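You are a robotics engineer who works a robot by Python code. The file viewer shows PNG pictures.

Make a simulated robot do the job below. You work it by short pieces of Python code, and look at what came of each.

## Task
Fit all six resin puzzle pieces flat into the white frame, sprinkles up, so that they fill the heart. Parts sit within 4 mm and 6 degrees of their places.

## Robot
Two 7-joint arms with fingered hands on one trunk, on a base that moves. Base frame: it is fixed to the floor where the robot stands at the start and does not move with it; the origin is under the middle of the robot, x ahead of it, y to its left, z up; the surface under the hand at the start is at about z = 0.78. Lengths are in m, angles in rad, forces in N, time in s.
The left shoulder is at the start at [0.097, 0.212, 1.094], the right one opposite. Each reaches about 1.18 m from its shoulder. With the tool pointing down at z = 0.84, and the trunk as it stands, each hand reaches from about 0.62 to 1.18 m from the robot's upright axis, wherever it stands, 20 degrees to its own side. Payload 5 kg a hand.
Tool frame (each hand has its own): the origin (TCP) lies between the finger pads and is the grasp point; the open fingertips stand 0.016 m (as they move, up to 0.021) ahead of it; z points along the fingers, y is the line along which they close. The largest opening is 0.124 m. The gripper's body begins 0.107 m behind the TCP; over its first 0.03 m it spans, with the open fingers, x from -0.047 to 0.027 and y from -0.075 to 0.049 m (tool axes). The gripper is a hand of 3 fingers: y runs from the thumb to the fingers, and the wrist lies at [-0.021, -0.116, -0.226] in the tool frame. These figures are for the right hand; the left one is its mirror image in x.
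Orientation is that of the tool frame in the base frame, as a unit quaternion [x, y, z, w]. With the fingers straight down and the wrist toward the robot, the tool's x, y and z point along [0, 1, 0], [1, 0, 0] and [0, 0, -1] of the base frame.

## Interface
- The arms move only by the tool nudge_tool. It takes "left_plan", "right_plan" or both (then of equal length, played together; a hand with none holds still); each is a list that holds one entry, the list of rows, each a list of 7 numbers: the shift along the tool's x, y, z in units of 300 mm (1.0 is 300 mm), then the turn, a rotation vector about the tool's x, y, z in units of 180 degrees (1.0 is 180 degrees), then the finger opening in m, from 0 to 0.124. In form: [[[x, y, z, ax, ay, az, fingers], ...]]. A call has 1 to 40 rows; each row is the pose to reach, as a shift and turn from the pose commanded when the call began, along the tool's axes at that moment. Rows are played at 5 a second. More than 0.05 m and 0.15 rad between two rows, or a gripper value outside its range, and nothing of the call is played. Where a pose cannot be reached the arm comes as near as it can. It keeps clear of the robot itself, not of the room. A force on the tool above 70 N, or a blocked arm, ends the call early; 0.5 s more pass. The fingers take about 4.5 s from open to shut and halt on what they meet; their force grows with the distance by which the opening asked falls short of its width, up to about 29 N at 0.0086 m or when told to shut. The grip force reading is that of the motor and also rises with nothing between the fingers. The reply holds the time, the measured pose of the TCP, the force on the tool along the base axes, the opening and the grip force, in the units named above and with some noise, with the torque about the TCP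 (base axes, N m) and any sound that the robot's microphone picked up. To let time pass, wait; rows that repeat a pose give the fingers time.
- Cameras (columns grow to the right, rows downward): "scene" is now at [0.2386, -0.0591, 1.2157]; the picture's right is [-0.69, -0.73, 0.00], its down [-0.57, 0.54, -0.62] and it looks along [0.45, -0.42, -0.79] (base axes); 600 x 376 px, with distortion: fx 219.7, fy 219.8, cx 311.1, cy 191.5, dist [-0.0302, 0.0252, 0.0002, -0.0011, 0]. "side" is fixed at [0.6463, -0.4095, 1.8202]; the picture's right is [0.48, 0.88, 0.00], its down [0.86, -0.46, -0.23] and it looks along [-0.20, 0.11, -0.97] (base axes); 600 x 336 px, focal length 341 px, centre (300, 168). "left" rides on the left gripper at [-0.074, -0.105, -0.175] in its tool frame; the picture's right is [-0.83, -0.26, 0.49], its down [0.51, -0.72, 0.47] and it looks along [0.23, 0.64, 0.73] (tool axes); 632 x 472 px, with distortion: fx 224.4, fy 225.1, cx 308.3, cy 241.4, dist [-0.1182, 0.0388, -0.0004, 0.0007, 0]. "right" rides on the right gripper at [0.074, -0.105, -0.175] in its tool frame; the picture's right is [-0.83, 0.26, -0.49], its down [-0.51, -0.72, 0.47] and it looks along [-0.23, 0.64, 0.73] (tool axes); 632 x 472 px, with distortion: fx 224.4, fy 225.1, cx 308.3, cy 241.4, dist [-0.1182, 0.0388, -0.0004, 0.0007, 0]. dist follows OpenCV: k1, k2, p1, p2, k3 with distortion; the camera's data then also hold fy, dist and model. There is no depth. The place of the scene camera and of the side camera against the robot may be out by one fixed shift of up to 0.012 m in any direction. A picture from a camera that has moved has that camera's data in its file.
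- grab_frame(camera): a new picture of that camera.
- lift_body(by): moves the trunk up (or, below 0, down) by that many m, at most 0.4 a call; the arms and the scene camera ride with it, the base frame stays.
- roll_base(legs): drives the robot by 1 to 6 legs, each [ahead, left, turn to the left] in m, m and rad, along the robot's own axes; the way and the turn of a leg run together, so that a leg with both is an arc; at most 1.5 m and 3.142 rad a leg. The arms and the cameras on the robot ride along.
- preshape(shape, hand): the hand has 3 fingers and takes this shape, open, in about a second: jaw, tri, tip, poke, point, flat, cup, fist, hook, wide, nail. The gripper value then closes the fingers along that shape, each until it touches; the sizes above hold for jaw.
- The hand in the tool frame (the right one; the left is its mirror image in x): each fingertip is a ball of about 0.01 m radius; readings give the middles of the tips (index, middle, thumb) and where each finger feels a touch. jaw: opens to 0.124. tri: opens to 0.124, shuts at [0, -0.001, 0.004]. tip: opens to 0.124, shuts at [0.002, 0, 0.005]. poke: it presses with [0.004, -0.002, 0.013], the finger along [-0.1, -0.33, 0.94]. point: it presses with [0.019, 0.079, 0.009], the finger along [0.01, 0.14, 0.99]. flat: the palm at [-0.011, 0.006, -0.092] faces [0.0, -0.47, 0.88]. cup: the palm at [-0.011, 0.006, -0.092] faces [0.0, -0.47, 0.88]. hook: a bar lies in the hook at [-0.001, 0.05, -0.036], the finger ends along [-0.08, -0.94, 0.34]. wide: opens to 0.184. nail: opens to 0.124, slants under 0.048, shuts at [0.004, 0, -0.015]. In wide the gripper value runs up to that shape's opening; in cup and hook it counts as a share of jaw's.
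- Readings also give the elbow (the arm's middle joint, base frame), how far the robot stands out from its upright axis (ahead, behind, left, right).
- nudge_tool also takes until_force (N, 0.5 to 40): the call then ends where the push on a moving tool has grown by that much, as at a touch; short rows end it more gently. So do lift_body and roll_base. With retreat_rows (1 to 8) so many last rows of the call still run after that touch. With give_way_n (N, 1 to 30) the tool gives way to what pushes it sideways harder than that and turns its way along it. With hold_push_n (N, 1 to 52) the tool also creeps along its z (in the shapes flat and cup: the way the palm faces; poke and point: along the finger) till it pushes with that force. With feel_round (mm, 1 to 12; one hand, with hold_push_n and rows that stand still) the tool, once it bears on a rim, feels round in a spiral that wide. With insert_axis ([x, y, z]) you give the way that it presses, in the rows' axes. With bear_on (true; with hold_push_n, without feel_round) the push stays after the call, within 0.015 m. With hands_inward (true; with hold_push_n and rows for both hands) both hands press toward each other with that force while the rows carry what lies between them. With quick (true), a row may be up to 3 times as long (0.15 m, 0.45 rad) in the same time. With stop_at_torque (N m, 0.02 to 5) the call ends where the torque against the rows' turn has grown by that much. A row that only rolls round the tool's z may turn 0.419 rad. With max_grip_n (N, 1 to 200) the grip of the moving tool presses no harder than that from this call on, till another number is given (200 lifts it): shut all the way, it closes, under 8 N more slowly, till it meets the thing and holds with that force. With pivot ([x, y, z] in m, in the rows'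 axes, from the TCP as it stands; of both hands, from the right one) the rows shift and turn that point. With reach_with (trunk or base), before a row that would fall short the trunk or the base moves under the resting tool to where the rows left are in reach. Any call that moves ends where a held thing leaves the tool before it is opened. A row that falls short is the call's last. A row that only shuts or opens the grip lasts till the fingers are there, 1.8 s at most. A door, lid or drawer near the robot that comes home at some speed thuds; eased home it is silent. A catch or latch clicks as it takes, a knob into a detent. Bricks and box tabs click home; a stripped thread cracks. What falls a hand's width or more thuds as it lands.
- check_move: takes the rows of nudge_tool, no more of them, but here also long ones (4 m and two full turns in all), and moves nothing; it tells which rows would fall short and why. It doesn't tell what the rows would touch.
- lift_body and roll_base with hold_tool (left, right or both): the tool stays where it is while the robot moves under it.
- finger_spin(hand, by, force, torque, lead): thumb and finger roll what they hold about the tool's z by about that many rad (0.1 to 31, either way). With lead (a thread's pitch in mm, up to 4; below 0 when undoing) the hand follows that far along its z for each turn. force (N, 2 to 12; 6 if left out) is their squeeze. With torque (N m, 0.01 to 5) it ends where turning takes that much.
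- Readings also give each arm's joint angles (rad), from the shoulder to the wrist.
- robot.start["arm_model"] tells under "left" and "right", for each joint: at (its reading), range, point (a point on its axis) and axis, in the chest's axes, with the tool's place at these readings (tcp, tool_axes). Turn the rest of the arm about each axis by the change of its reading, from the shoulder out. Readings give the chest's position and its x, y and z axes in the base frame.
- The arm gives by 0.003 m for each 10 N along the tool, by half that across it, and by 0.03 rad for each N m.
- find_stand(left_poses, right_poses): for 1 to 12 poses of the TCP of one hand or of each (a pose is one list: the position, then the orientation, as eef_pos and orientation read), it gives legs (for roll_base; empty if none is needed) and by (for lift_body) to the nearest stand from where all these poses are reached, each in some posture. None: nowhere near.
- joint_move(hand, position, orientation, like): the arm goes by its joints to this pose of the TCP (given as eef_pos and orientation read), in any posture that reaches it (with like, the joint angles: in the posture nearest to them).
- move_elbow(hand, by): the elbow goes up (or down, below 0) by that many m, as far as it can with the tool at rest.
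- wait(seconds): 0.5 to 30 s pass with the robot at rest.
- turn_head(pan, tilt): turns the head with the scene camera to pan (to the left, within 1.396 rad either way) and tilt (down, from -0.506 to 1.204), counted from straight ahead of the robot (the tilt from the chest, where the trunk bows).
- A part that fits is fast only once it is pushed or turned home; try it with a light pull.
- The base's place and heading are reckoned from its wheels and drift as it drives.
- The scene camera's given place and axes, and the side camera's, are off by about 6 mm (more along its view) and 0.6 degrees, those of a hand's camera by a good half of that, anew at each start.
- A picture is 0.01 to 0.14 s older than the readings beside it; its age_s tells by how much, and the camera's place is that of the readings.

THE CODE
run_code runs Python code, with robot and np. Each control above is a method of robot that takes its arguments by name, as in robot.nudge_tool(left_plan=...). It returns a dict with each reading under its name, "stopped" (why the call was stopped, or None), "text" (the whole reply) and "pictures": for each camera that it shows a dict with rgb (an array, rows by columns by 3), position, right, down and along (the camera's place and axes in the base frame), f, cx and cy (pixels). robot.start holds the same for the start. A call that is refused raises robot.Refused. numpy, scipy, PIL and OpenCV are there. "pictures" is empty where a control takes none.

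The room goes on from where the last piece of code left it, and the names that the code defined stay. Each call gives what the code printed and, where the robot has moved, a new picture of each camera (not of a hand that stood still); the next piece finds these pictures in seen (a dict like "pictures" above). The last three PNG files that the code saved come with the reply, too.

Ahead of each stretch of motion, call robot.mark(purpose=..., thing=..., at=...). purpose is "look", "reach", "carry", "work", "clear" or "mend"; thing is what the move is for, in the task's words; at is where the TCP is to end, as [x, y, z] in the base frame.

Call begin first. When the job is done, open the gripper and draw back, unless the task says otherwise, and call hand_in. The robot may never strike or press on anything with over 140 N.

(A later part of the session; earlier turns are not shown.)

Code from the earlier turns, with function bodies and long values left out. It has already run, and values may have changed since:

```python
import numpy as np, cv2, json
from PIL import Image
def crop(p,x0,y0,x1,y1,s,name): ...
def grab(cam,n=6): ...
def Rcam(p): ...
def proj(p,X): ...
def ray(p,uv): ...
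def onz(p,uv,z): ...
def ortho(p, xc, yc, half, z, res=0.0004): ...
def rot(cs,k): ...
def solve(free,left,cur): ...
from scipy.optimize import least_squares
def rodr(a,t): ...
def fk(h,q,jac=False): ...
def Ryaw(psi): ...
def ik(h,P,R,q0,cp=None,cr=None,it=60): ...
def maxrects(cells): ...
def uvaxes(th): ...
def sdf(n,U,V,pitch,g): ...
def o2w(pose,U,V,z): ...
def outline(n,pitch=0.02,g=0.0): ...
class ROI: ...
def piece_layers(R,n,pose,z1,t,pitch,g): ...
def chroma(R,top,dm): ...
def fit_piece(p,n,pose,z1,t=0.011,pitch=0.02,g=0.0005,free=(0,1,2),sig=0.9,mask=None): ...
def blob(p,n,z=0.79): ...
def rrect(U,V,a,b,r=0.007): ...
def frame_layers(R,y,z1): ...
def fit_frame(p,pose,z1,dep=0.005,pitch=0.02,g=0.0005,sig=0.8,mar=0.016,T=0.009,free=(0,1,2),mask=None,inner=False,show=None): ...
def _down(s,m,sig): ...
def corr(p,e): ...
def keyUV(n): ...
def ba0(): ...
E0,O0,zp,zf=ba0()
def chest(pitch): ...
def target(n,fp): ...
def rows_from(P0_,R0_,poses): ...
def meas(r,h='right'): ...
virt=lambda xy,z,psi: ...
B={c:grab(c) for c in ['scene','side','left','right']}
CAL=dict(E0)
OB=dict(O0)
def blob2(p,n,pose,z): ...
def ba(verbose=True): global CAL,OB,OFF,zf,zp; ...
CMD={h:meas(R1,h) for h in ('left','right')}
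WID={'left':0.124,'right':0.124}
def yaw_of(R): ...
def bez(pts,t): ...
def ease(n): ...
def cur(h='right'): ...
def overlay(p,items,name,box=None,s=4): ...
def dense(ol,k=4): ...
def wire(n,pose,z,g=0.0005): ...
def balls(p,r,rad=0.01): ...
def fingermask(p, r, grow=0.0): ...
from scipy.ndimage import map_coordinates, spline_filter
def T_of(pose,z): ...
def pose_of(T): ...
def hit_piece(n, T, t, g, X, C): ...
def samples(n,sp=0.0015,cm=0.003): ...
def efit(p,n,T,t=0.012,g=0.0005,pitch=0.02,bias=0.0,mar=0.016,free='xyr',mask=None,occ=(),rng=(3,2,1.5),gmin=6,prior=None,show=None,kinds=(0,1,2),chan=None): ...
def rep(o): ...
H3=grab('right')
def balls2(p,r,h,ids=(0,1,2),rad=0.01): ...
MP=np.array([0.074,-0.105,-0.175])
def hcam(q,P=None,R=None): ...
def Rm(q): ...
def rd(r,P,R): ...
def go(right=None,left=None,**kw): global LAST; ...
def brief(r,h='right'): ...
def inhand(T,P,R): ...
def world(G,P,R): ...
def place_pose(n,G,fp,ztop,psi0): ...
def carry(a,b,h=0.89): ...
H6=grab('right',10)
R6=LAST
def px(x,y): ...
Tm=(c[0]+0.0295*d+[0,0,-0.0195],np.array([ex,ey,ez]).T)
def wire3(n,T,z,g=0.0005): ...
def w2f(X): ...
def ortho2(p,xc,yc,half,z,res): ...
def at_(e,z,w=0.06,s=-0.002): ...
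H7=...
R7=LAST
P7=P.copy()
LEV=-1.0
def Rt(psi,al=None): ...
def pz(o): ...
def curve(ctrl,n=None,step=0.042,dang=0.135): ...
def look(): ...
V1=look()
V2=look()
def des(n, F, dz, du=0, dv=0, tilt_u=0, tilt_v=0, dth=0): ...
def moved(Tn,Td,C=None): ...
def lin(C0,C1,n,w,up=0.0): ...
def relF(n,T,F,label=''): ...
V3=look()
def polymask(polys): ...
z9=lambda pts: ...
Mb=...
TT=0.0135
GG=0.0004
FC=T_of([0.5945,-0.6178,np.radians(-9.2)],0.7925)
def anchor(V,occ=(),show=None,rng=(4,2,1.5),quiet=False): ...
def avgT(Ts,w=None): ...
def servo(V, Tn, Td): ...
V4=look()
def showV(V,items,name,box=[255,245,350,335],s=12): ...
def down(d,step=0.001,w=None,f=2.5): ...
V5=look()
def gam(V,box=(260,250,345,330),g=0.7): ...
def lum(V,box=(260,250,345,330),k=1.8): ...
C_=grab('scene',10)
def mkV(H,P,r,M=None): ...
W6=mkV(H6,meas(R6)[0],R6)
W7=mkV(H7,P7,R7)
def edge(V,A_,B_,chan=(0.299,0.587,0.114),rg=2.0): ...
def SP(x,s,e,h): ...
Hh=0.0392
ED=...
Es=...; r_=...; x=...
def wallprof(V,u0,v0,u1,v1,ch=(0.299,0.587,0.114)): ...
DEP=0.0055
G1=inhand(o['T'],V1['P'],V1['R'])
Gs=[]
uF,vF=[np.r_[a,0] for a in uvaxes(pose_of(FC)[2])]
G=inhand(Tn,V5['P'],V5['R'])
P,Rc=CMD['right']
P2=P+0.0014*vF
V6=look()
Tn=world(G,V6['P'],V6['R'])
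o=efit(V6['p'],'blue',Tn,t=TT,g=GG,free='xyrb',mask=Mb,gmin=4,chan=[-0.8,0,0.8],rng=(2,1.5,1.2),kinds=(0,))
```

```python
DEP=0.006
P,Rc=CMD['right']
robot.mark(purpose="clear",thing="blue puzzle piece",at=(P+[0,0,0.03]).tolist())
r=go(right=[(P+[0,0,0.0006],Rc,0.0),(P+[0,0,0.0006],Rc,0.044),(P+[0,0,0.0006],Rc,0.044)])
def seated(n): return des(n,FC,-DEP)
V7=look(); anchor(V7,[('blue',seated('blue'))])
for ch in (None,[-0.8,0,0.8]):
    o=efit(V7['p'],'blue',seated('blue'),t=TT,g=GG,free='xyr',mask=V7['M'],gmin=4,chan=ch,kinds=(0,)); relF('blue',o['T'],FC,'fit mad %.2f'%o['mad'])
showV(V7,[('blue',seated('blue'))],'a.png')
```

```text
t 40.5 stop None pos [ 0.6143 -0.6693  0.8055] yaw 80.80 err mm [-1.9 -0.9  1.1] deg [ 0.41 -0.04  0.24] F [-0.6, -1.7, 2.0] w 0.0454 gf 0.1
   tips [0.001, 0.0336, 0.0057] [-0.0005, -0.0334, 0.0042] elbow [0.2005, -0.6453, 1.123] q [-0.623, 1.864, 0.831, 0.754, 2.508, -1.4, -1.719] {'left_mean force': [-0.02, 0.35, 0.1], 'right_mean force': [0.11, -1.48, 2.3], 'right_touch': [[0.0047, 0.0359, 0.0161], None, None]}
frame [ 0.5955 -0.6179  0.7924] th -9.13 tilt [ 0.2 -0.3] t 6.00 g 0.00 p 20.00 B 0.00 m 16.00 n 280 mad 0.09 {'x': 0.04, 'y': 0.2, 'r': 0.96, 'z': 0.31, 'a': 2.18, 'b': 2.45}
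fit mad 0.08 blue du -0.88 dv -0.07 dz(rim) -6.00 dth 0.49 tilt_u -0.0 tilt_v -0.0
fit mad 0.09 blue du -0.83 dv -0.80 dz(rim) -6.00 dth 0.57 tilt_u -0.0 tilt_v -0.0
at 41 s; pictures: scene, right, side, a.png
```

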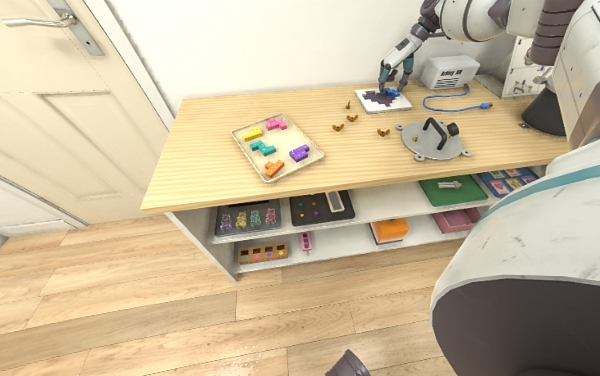

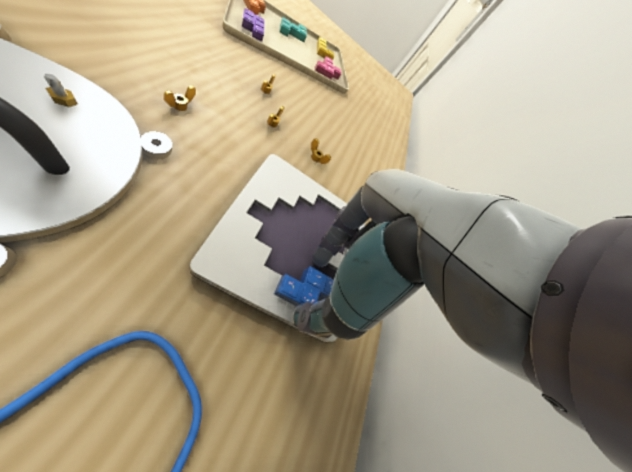

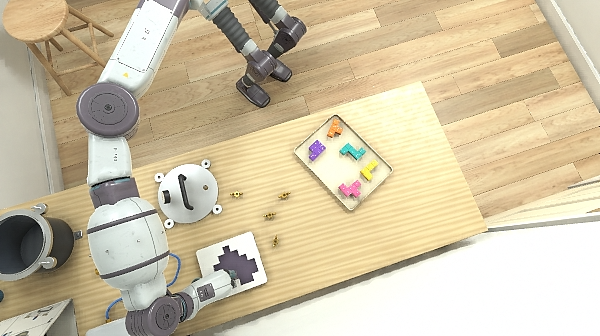

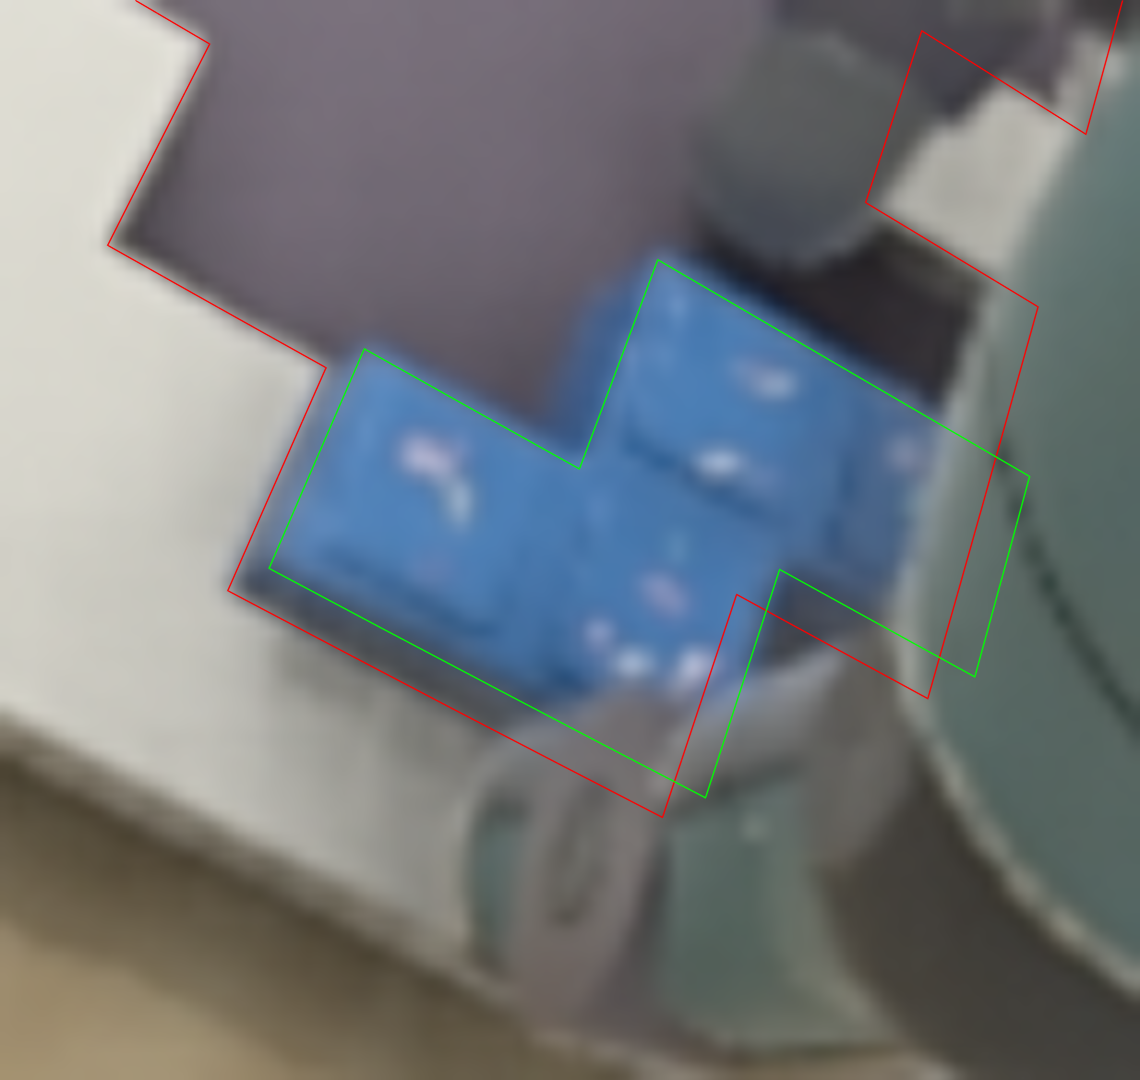

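```python
P,Rc=CMD['right']; P1=P+[0,0,0.0017]
robot.mark(purpose="work",thing="blue puzzle piece",at=(P1+0.0107*uF).tolist())
r=go(right=[(P1+d*uF,Rc,0.044) for d in (0.001,0.005,0.008,0.0092,0.010,0.0107)],until_force=4)
V8=look(); anchor(V8,[('blue',seated('blue'))])
for ch in (None,[-0.8,0,0.8]):
    o=efit(V8['p'],'blue',seated('blue'),t=TT,g=GG,free='xyr',mask=V8['M'],gmin=4,chan=ch,kinds=(0,)); relF('blue',o['T'],FC,'fit mad %.2f'%o['mad'])
showV(V8,[('blue',seated('blue'))],'a.png')
```

```text
t 42.0 stop None pos [ 0.6132 -0.6784  0.8045] yaw 80.79 err mm [-1.2  0.6 -1.6] deg [ 0.29 -0.03  0.23] F [1.1, 2.0, 0.7] w 0.0444 gf 0.1
   tips [-0.0004, 0.0322, 0.005] [-0.0005, -0.0334, 0.0042] elbow [0.2042, -0.6452, 1.122] q [-0.632, 1.866, 0.833, 0.728, 2.515, -1.415, -1.738] {'right_touch': [[0.0008, 0.0245, 0.0069], None, None]}
frame [ 0.5951 -0.6187  0.7937] th -9.16 tilt [ 0.2 -0.4] t 6.00 g 0.00 p 20.00 B 0.00 m 16.00 n 282 mad 0.01 {'x': 0.04, 'y': 0.22, 'r': 0.99, 'z': 0.32, 'a': 2.19, 'b': 2.39}
fit mad 0.09 blue du 0.84 dv -0.14 dz(rim) -6.00 dth -0.26 tilt_u -0.0 tilt_v -0.0
fit mad 0.15 blue du 0.98 dv -0.14 dz(rim) -6.00 dth -0.10 tilt_u -0.0 tilt_v -0.0
at 42 s; pictures: scene, right, side, a.png
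```

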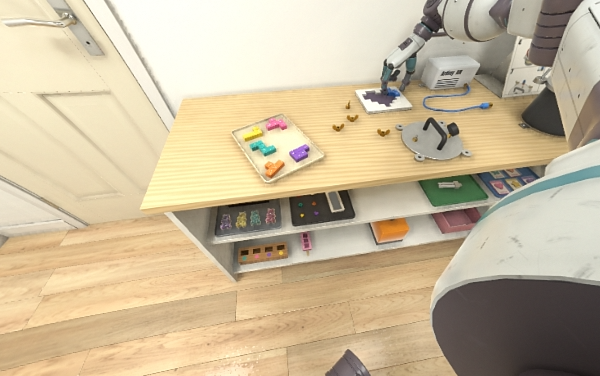

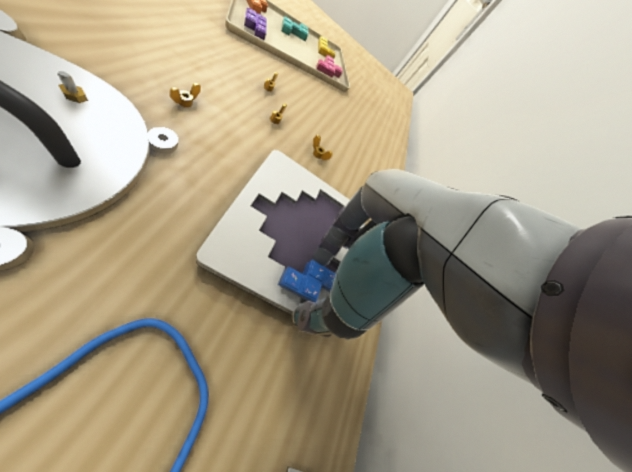

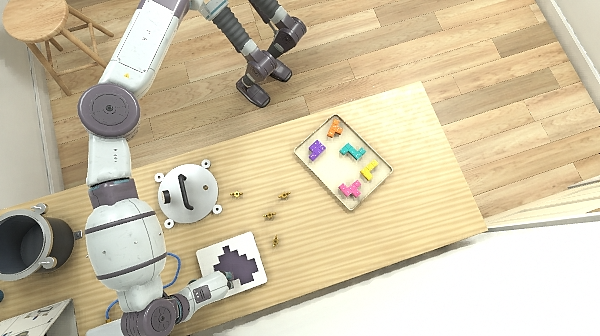

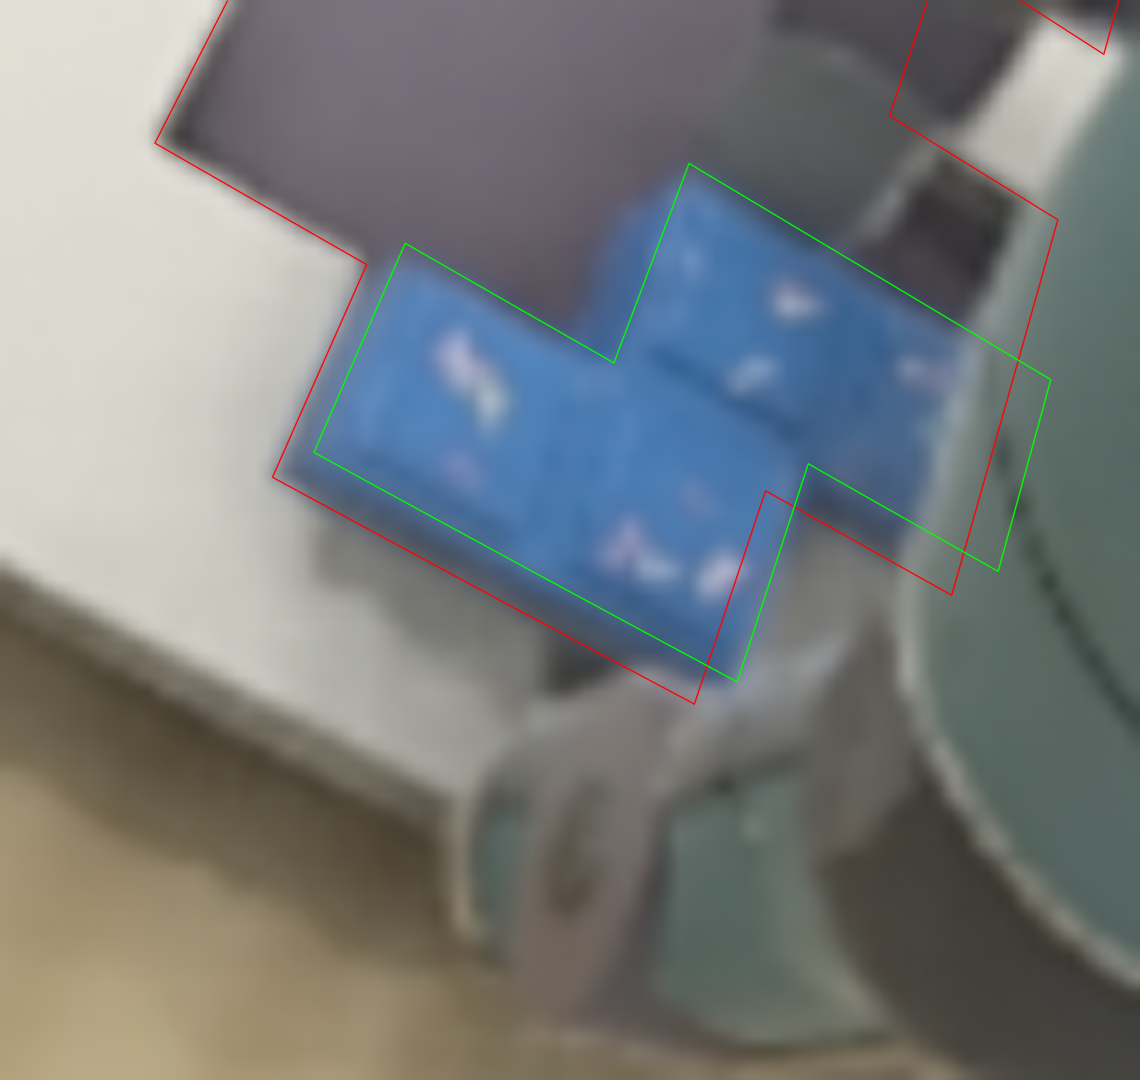

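```python
TT=0.013
o=efit(V1['p'],'blue',T_of(pose_of(world(G1,V1['P'],V1['R'])),FC[0][2]-DEP+TT),t=TT,g=GG,free='xyr',mask=Mb,gmin=3); G1=inhand(o['T'],V1['P'],V1['R']); print('V1',G1[0])
o=efit(V2['p'],'blue',world(G1,V2['P'],V2['R']),t=TT,g=GG,free='xyr',mask=Mb,gmin=3); print('V2',inhand(o['T'],V2['P'],V2['R'])[0])
o=efit(V8['p'],'blue',seated('blue'),t=TT,g=GG,free='xyr',mask=V8['M'],gmin=4,kinds=(0,)); relF('blue',o['T'],FC); PL={'blue':o['T']}
# grasps: centre in piece axes, tool heading relative to the piece, width
GR={'orange':((0,0.005),0,0.0392),'yellow':((-0.005,-0.002),90,0.0592),'purple':((0.004,0.005),90,0.0592),'teal':((0,0),0,0.0592),'pink':((-0.004,0),90,0.0592)}
def draw_tray(p,xc,yc,half,res,name,ob):
    im=ortho(p,xc,yc,half,zp-0.003,res); f=lambda X:np.c_[(yc+half-X[:,1])/res,(xc+half-X[:,0])/res].astype(np.int32)
    for n,(c,da,w) in GR.items():
        cv2.polylines(im,[f(wire(n,ob[n],zp))],True,(0,255,0),1); C=o2w(ob[n],c[0],c[1],0); R=Ryaw(np.degrees(ob[n][2])+da)
        for sg in (1,-1):
            q=np.array([[0,0],[6,2.5],[8.2,8.2],[5.5,19.5],[-5.5,19.5],[-8.2,8.2],[-6,2.5]])/1000; q[:,1]=sg*(q[:,1]+w/2)
            cv2.polylines(im,[f(C+np.c_[q,q[:,0]*0]@R.T)],True,(255,0,0) if sg<0 else (0,0,255),1)
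    Image.fromarray(im).save(name)
draw_tray(corr(B['left'],CAL['left']),0.48,-0.18,0.16,0.00027,'a.png',OB)
draw_tray(corr(H3,CAL['right']),0.40,-0.19,0.11,0.0002,'b.png',OB)
```

```text
V1 [-0.0018706  -0.00142259  0.00210816]
V2 [-0.00176768 -0.00089991  0.00211172]
 blue du 0.58 dv 0.04 dz(rim) -6.00 dth -0.20 tilt_u -0.0 tilt_v -0.0
at 42 s; pictures: a.png, b.png
```

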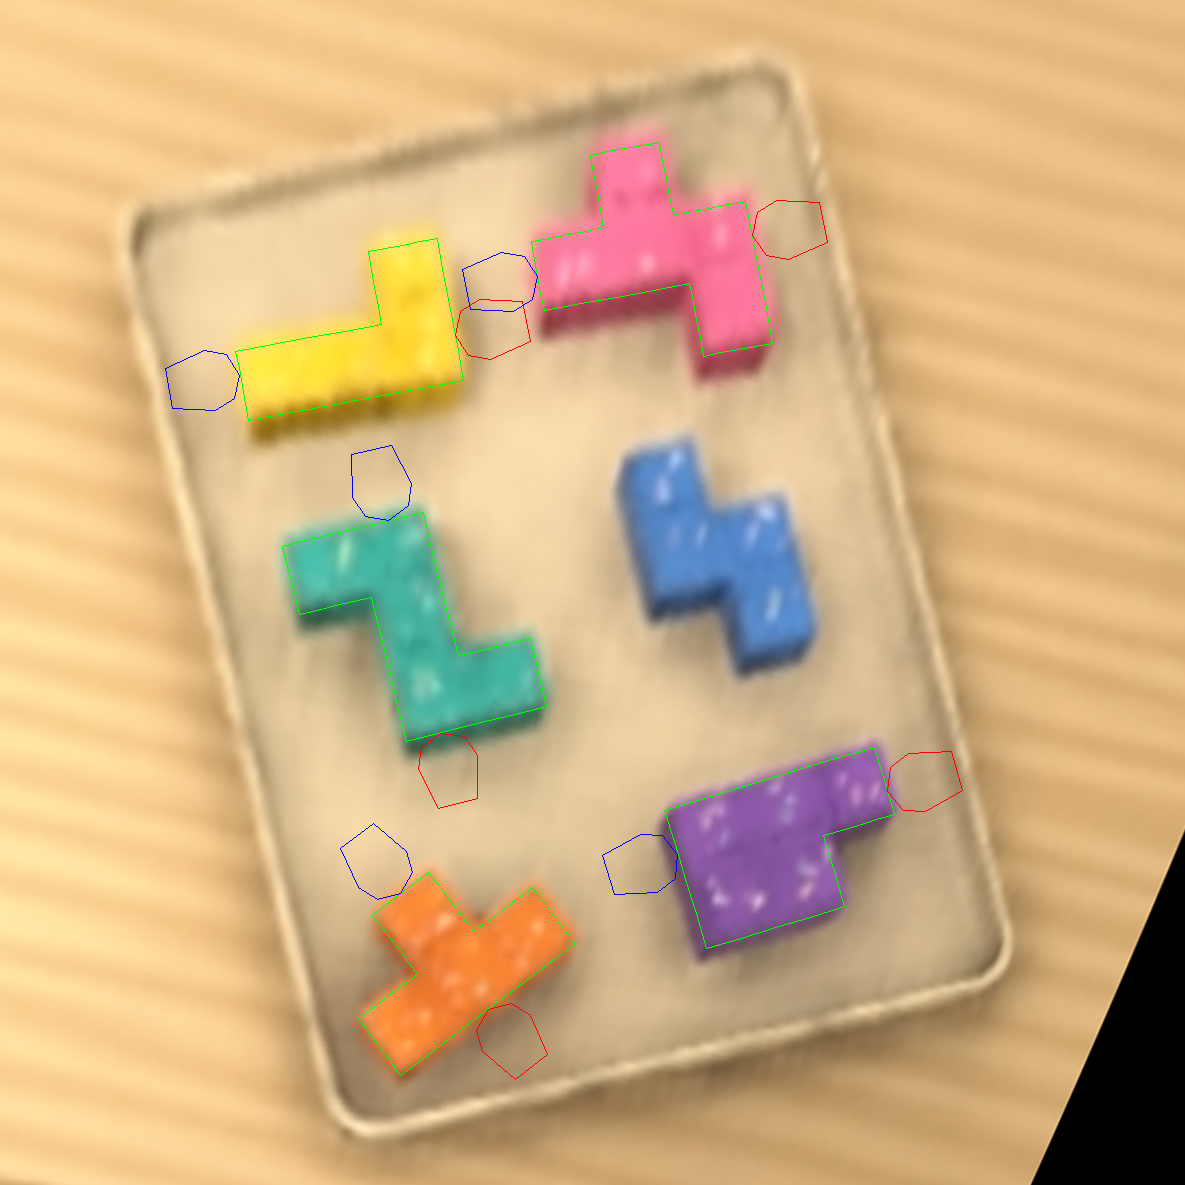

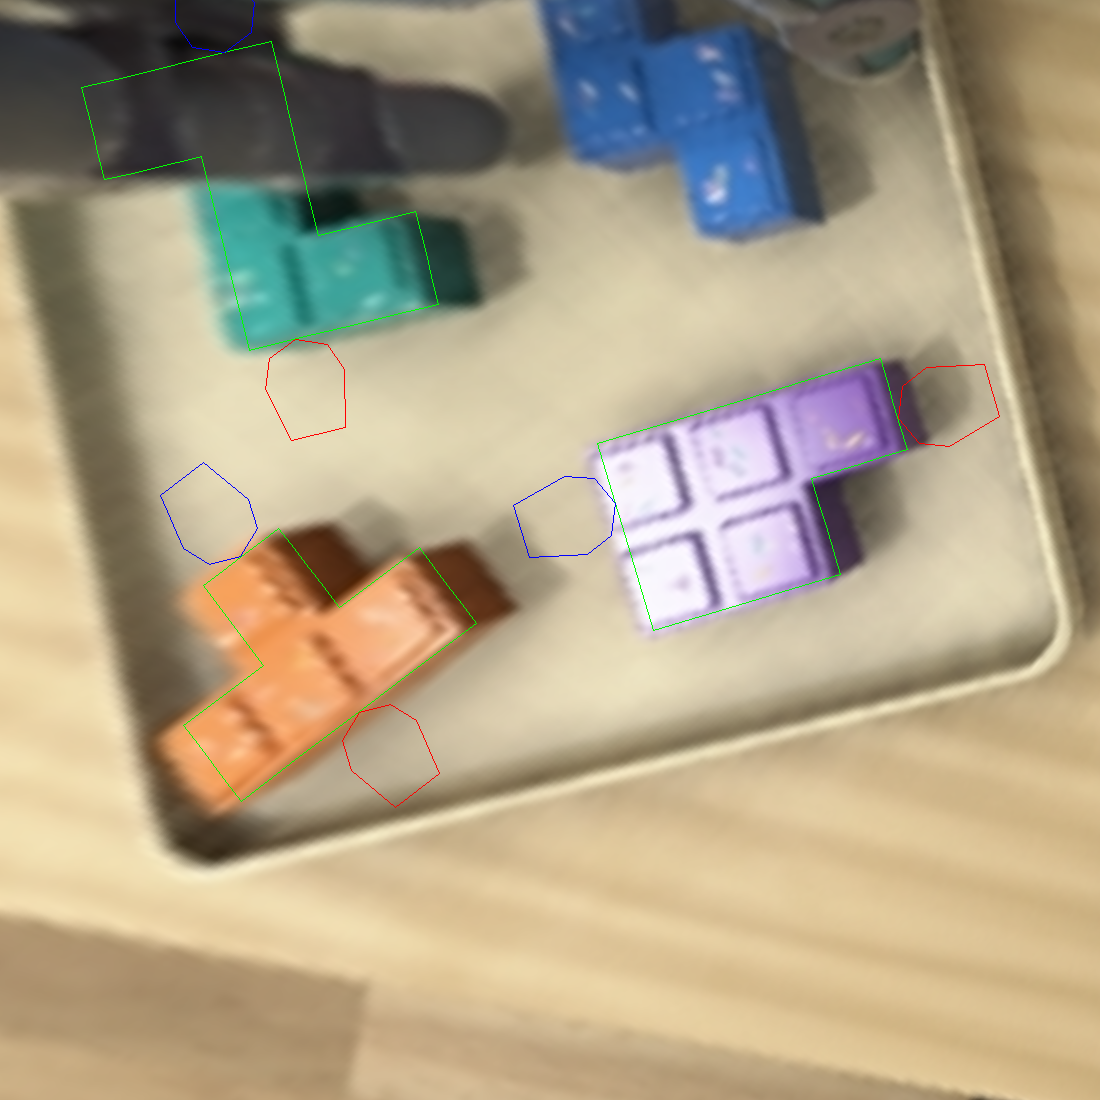

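```python
def pz(o): return (np.array(o[:3]),Rt(o[3],o[5] if len(o)>5 else None),o[4])
def cur(h='right'):
    R=CMD[h][1]; return np.r_[CMD[h][0],yaw_of(R),WID[h],np.degrees(np.arcsin(-R[2,1]))]
GR={'orange':((0,0.005),0,0.0392),'yellow':((-0.006,-0.005),0,0.0192),'purple':((0.004,-0.002),0,0.0392),'teal':((0,0),0,0.0592),'pink':((-0.004,0),90,0.0592)}
def grasp_xy(n,pose): c,da,w=GR[n]; return o2w(pose,c[0],c[1],0)[:2],np.degrees(pose[2])+da
def checked(pr):
    c=robot.check_move(right_plan=[rows_from(*CMD['right'],pr)])
    if 'every row is in reach' not in c['text']: raise RuntimeError(c['text'])
    return pr
def reach(n,w,z=0.828,h=0.90):
    xy,psi=grasp_xy(n,OB[n]); a=cur(); a1=a.copy(); a1[2]=h; b=np.r_[xy,z,psi,w,LEV]; b1=b.copy(); b1[2]=h
    pr=checked(curve([a,a1,b1,b]))
    robot.mark(purpose="reach",thing=n+" puzzle piece",at=[*xy.tolist(),0.801]); return go(right=pr)
CH={'yellow':[0.5,0.5,-1.1],'orange':[0.9,0,-1.1],'purple':[0,-1,1],'teal':[-1,0.5,0.5],'pink':[1,-1,0],'blue':[-0.8,0,0.8]}
ZT=0.7988
def fit_tray(V,n,T0=None,show=None,mask=None):
    M=V['M'] if mask is None else mask
    o1=efit(V['p'],n,T_of(OB[n],ZT) if T0 is None else T0,t=TT,g=GG,free='xyr',mask=M,chan=CH[n],rng=(4,3,2),gmin=5); rep(o1)
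    o=efit(V['p'],n,o1['T'],t=TT,g=GG,free='xyr',mask=M,rng=(1.5,1.2),gmin=4,show=show); rep(o); return o
P,Rc=CMD['right']
robot.mark(purpose="clear",thing="blue puzzle piece",at=(P+[0,0,0.02]).tolist())
r=go(right=[(P-0.003*uF+[0,0,0.002],Rc,0.044),(P-0.007*uF+[0,0,0.009],Rc,0.044),(P-0.009*uF+[0,0,0.02],Rc,0.044)])
if not r['stopped']:
    r=reach('yellow',0.028)
    V=look(); o=fit_tray(V,'yellow',show='a.png')
```

```text
t 43.1 stop None pos [ 0.6132 -0.6719  0.8271] yaw 80.91 err mm [-2.7 -1.8  1. ] deg [ 0.29 -0.02  0.35] F [0.1, 0.3, -0.2] w 0.0431 gf 0.1
   tips [0.0002, 0.0324, 0.0054] [-0.0005, -0.0334, 0.0042] elbow [0.1974, -0.6487, 1.1287] q [-0.571, 1.855, 0.829, 0.763, 2.471, -1.426, -1.695] {}
t 46.8 stop None pos [ 0.5401 -0.115   0.8261] yaw 10.71 err mm [-0.9 -1.5 -1.9] deg [-0.1   0.01  0.18] F [0.4, -0.4, -0.1] w 0.028 gf 0.1
   tips [0.0017, 0.0238, 0.0043] [0.0002, -0.0253, 0.0035] elbow [0.2723, -0.5348, 1.2218] q [-0.415, 2.19, 0.792, 1.967, 1.007, -0.949, 1.452] {}
yellow [ 0.5459 -0.1211  0.7988] th 10.59 tilt [0. 0.] t 13.00 g 0.40 p 20.00 B 0.00 m 16.00 n 90 mad 0.23 {'x': 0.12, 'y': 0.16, 'r': 5.78}
yellow [ 0.5462 -0.1217  0.7988] th 11.06 tilt [0. 0.] t 13.00 g 0.40 p 20.00 B 0.00 m 16.00 n 71 mad 0.12 {'x': 0.13, 'y': 0.21, 'r': 5.69}
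at 47 s; pictures: scene, right, side, a.png
```

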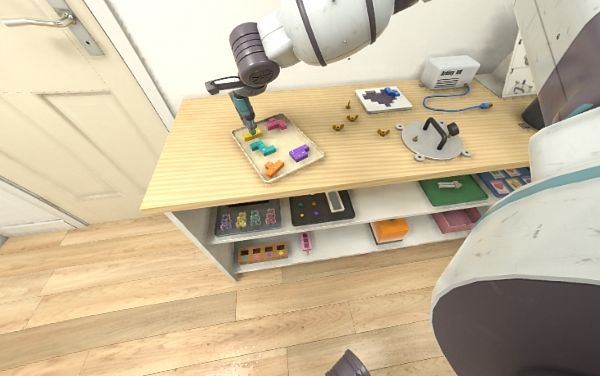

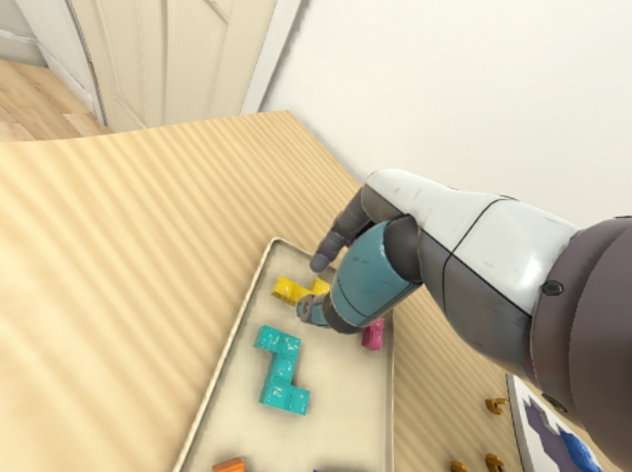

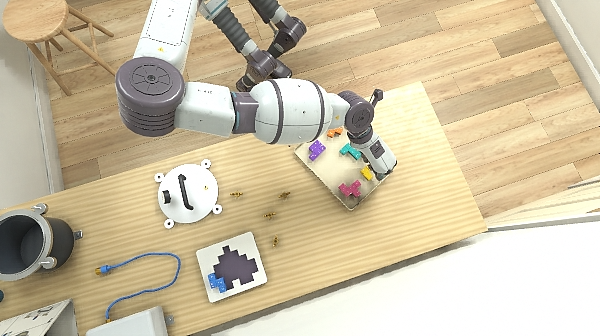

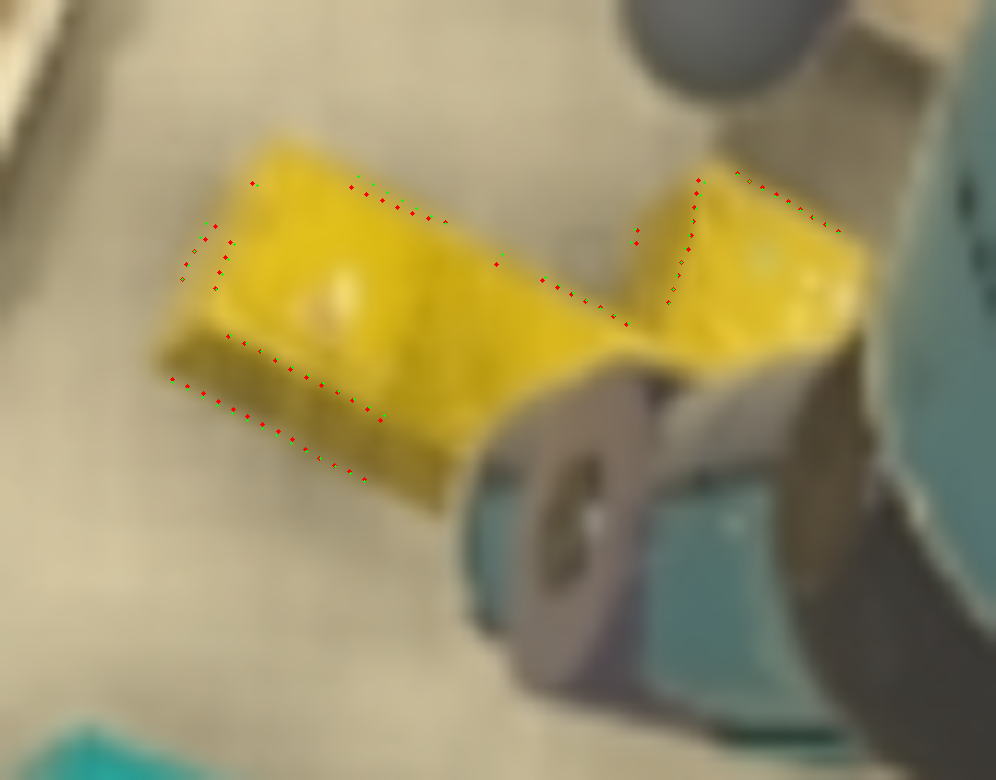

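```python
def anchor_tray(V,ns):
    V.setdefault('Pc',V['P'].copy()); p=hcam(V['H'],V['Pc'],V['R']); A_=[];b_=[]
    for n in ns:
        o=efit(p,n,T_of(OB[n],ZT),t=TT,g=GG,free='xyr',mask=V['M'],chan=CH[n],rng=(5,3,2),gmin=5); X=o['T'][0]; k=(X[:2]-p['position'][:2])/(p['position'][2]-ZT)
        print(n,((X[:2]-OB[n][:2])*1e3).round(1),'th %.1f n %d mad %.2f'%(np.degrees(pose_of(o['T'])[2]),o['n'],o['mad']))
        A_+=[[1,0,k[0]],[0,1,k[1]]]; b_+=list(OB[n][:2]-X[:2])
    dm=(meas(V['r'])[0]+V['H']['position']-V['R']@MP)/2-V['Pc']
    d=np.linalg.lstsq(np.vstack([A_,[0,0,0.3]]),np.r_[b_,0.3*dm[2]],rcond=None)[0]; print('hand offset',(d*1e3).round(1),'readings',(dm*1e3).round(1))
    V['P']=V['Pc']+d; V['p']=hcam(V['H'],V['P'],V['R']); return d
d=anchor_tray(V,['yellow','teal'])
o=fit_tray(V,'yellow'); Vy0=V
xy,psi=grasp_xy('yellow',[*o['T'][0][:2],OB['yellow'][2]]); xy=xy-d[:2]; Rc=Rt(psi)
r=go(right=[(np.r_[xy,z-d[2]],Rc,0.028) for z in (0.820,0.809,0.8035)])
r=down(0.007,step=0.0008)
V=look(); anchor_tray(V,['yellow','teal']); print(V['P']); Vy1=V
def showT(V,items,name,box=[255,235,350,335],s=11):
    overlay(V['p'],[(wire3(n,T,0,GG),(0,255,0)) for n,T in items],name,box=box,s=s)
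showT(V,[('yellow',T_of(OB['yellow'],ZT))],'a.png')
```

```text
yellow [-1.1 -2.7] th 10.5 n 90 mad 0.22
teal [-0.8 -3.6] th 13.9 n 139 mad 0.11
hand offset [ 1.2  3.  -0.4] readings [-0.1 -1.1 -1. ]
yellow [ 0.5468 -0.1181  0.7988] th 10.49 tilt [0. 0.] t 13.00 g 0.40 p 20.00 B 0.00 m 16.00 n 89 mad 0.26 {'x': 0.12, 'y': 0.15, 'r': 5.87}
yellow [ 0.5471 -0.1186  0.7988] th 10.99 tilt [0. 0.] t 13.00 g 0.40 p 20.00 B 0.00 m 16.00 n 70 mad 0.10 {'x': 0.13, 'y': 0.21, 'r': 5.67}
t 47.8 stop None pos [ 0.5393 -0.1163  0.8026] yaw 10.71 err mm [-0.7  0.3 -1.3] deg [0.07 0.03 0.18] F [-0.5, -0.2, 0.6] w 0.028 gf 0.1
   tips [0.0017, 0.0238, 0.0043] [0.0002, -0.0253, 0.0035] elbow [0.2716, -0.5342, 1.212] q [-0.452, 2.192, 0.782, 1.965, 0.956, -0.929, 1.489] {}
t 49.8 stop stopped in row 7 (right hand): the force on the tool changed by as much as was asked; the commanded pose now lies on the row's line, as far along as the tool got pos [ 0.5383 -0.1165  0.7999] yaw 10.71 err mm [-1.7  0.1  0. ] deg [0.07 0.03 0.18] F [-0.9, -0.4, 1.0] w 0.0285 gf 0.0
   tips [0.0017, 0.0238, 0.0043] [0.0007, -0.0247, 0.0027] elbow [0.2742, -0.5324, 1.2101] q [-0.456, 2.192, 0.78, 1.963, 0.955, -0.927, 1.491] {'right_touch': [None, None, [0.0045, -0.0302, 0.0164]]}
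yellow [-1.7 -4. ] th 11.1 n 54 mad 0.25
teal [-1.2 -3.8] th 13.7 n 124 mad 0.22
hand offset [1.1 4.2 0.8] readings [-1.2 -0.1  0.3]
[ 0.54104033 -0.11239783  0.80067571]
at 50 s; pictures: scene, right, side, a.png
```

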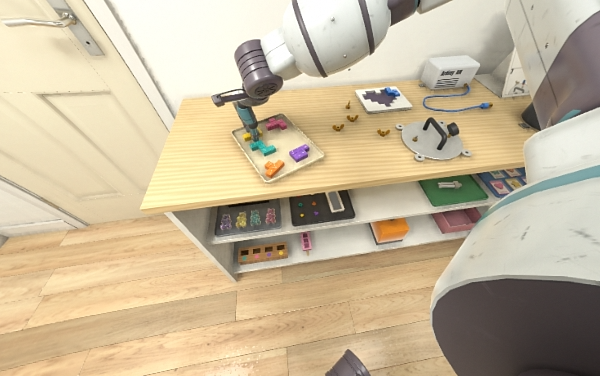

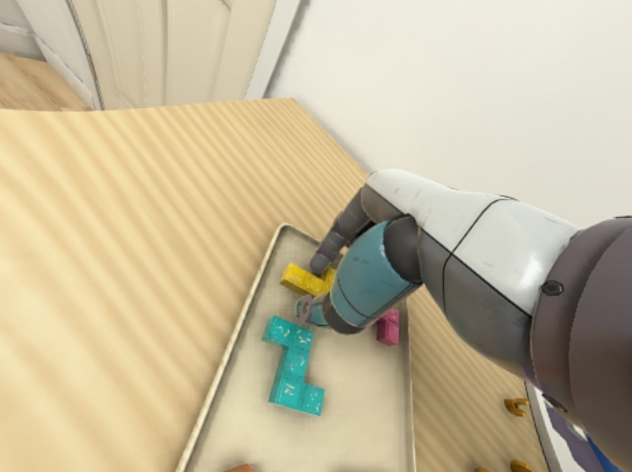

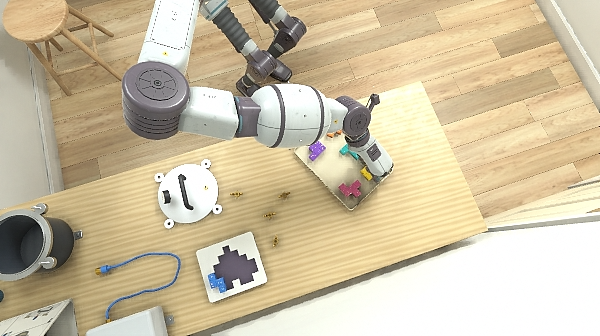

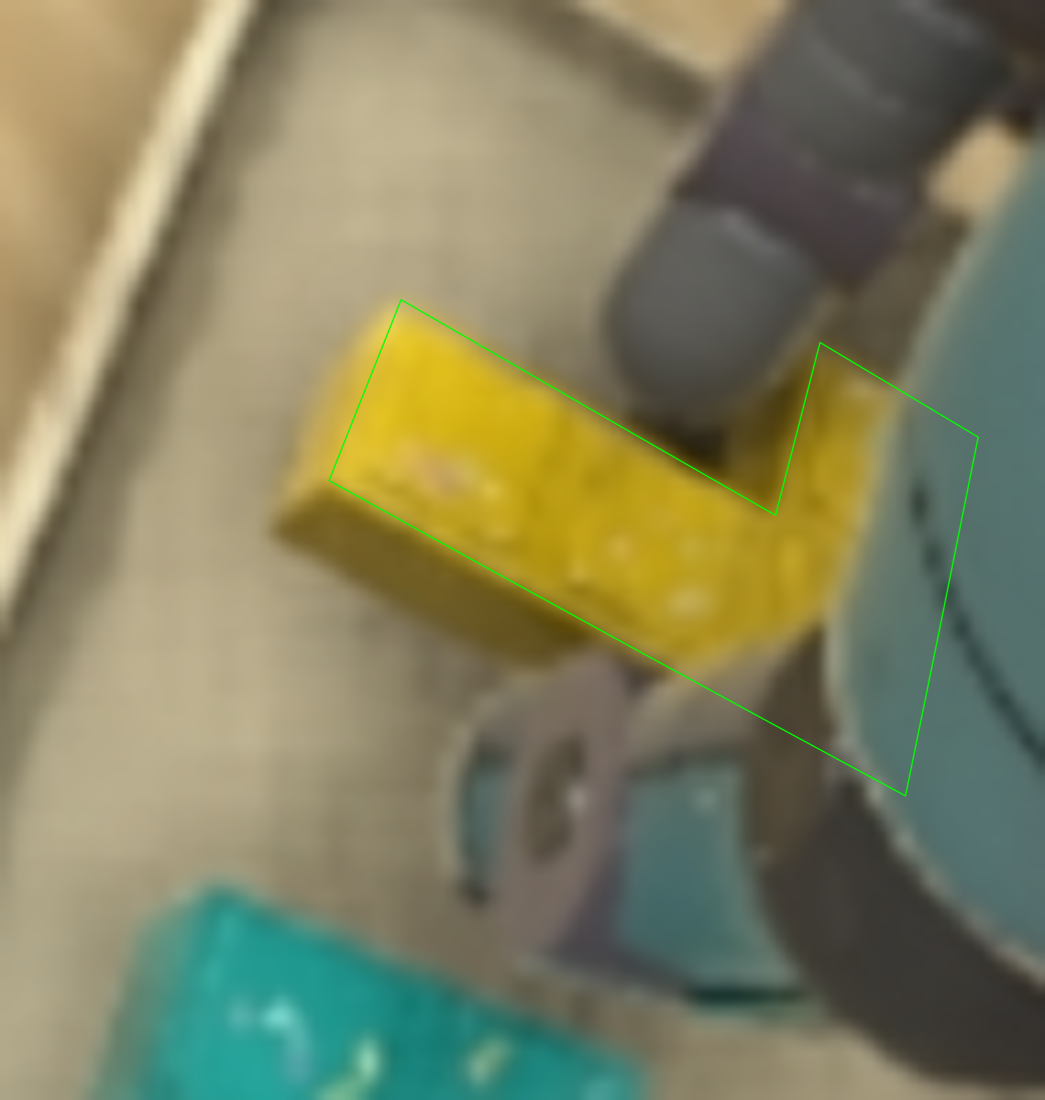

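```python
def pinch(w0,press=0.0006,f=5):
    P=CMD['right'][0]-[0,0,press]; Rc=CMD['right'][1]
    r=go(right=[(P,Rc,w0),(P,Rc,0.0),(P,Rc,0.0)],max_grip_n=f)
    t=r.get('right_touch'); return bool(t and t[0] and t[2] and not r['stopped'])
def lift(n,dzs=(0.003,0.008,0.016)):
    P,Rc=CMD['right']; robot.mark(purpose="carry",thing=n+" puzzle piece",at=[*grasp_xy(n,target(n,pose_of(FC)))[0].tolist(),0.803])
    return go(right=[(P+[0,0,dz],Rc,0.0) for dz in dzs])
ok=pinch(0.028)
Va=look(); anchor_tray(Va,['teal']); print(Va['P'])
if ok: lift('yellow')
Vb=look()
o=fit_tray(Va,'yellow'); Ga=inhand(o['T'],Va['P'],Va['R']); print(Ga[0])
o=fit_tray(Vb,'yellow',world(Ga,Vb['P'],Vb['R']),show='b.png'); print(inhand(o['T'],Vb['P'],Vb['R'])[0])
crop(np.hstack([gam(V,g=1) for V in (Va,Vb)]),0,0,170,80,9,'a.png')
```

```text
t 51.4 stop None pos [ 0.538  -0.1164  0.7996] yaw 10.71 err mm [-2.   0.2  0.3] deg [0.05 0.19 0.18] F [-0.4, 0.7, 1.4] w 0.0164 gf 4.7
   tips [0.0032, 0.016, 0.0057] [-0.0006, -0.0185, 0.0032] elbow [0.2742, -0.5324, 1.2101] q [-0.456, 2.192, 0.78, 1.963, 0.955, -0.927, 1.491] {'left_mean force': [-0.18, 0.0, 0.32], 'right_mean force': [-0.65, 0.13, 2.19], 'right_touch': [[0.0021, 0.0088, 0.0049], None, [0.0014, -0.014, 0.0067]]}
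teal [-1.  -3.8] th 13.8 n 128 mad 0.27
hand offset [0.8 4.1 0.6] readings [-1.6  0.   0.6]
[ 0.54074609 -0.11252466  0.79990258]
t 52.5 stop None pos [ 0.5386 -0.1178  0.8167] yaw 10.71 err mm [-1.4 -1.2  1.4] deg [0.07 0.03 0.18] F [-0.1, 1.0, -0.6] w 0.0156 gf 4.9
   tips [0.0032, 0.016, 0.0057] [-0.0004, -0.0184, 0.004] elbow [0.2725, -0.5356, 1.2165] q [-0.428, 2.189, 0.782, 1.969, 0.983, -0.937, 1.47] {'right_touch': [[0.0014, 0.0095, 0.0047], None, [0.0001, -0.0101, 0.0041]]}
yellow [ 0.547  -0.1185  0.7988] th 11.27 tilt [0. 0.] t 13.00 g 0.40 p 20.00 B 0.00 m 16.00 n 41 mad 0.18 {'x': 0.59, 'y': 0.31, 'r': 24.64}
yellow [ 0.5481 -0.1172  0.7988] th 14.50 tilt [0. 0.] t 13.00 g 0.40 p 20.00 B 0.00 m 16.00 n 33 mad 0.15 {'x': 0.7, 'y': 0.51, 'r': 29.15}
[-0.00596284  0.00635455  0.00120699]
yellow [ 0.5463 -0.1224  0.8142] th 11.34 tilt [0. 0.] t 13.00 g 0.40 p 20.00 B 0.00 m 16.00 n 35 mad 0.26 {'x': 0.68, 'y': 0.29, 'r': 25.61}
yellow [ 0.5463 -0.1222  0.8142] th 12.06 tilt [0. 0.] t 13.00 g 0.40 p 20.00 B 0.00 m 16.00 n 29 mad 0.07 {'x': 0.73, 'y': 0.35, 'r': 29.48}
[-0.00665801  0.00512389  0.00118985]
at 52 s; pictures: scene, right, side, b.png, a.png
```

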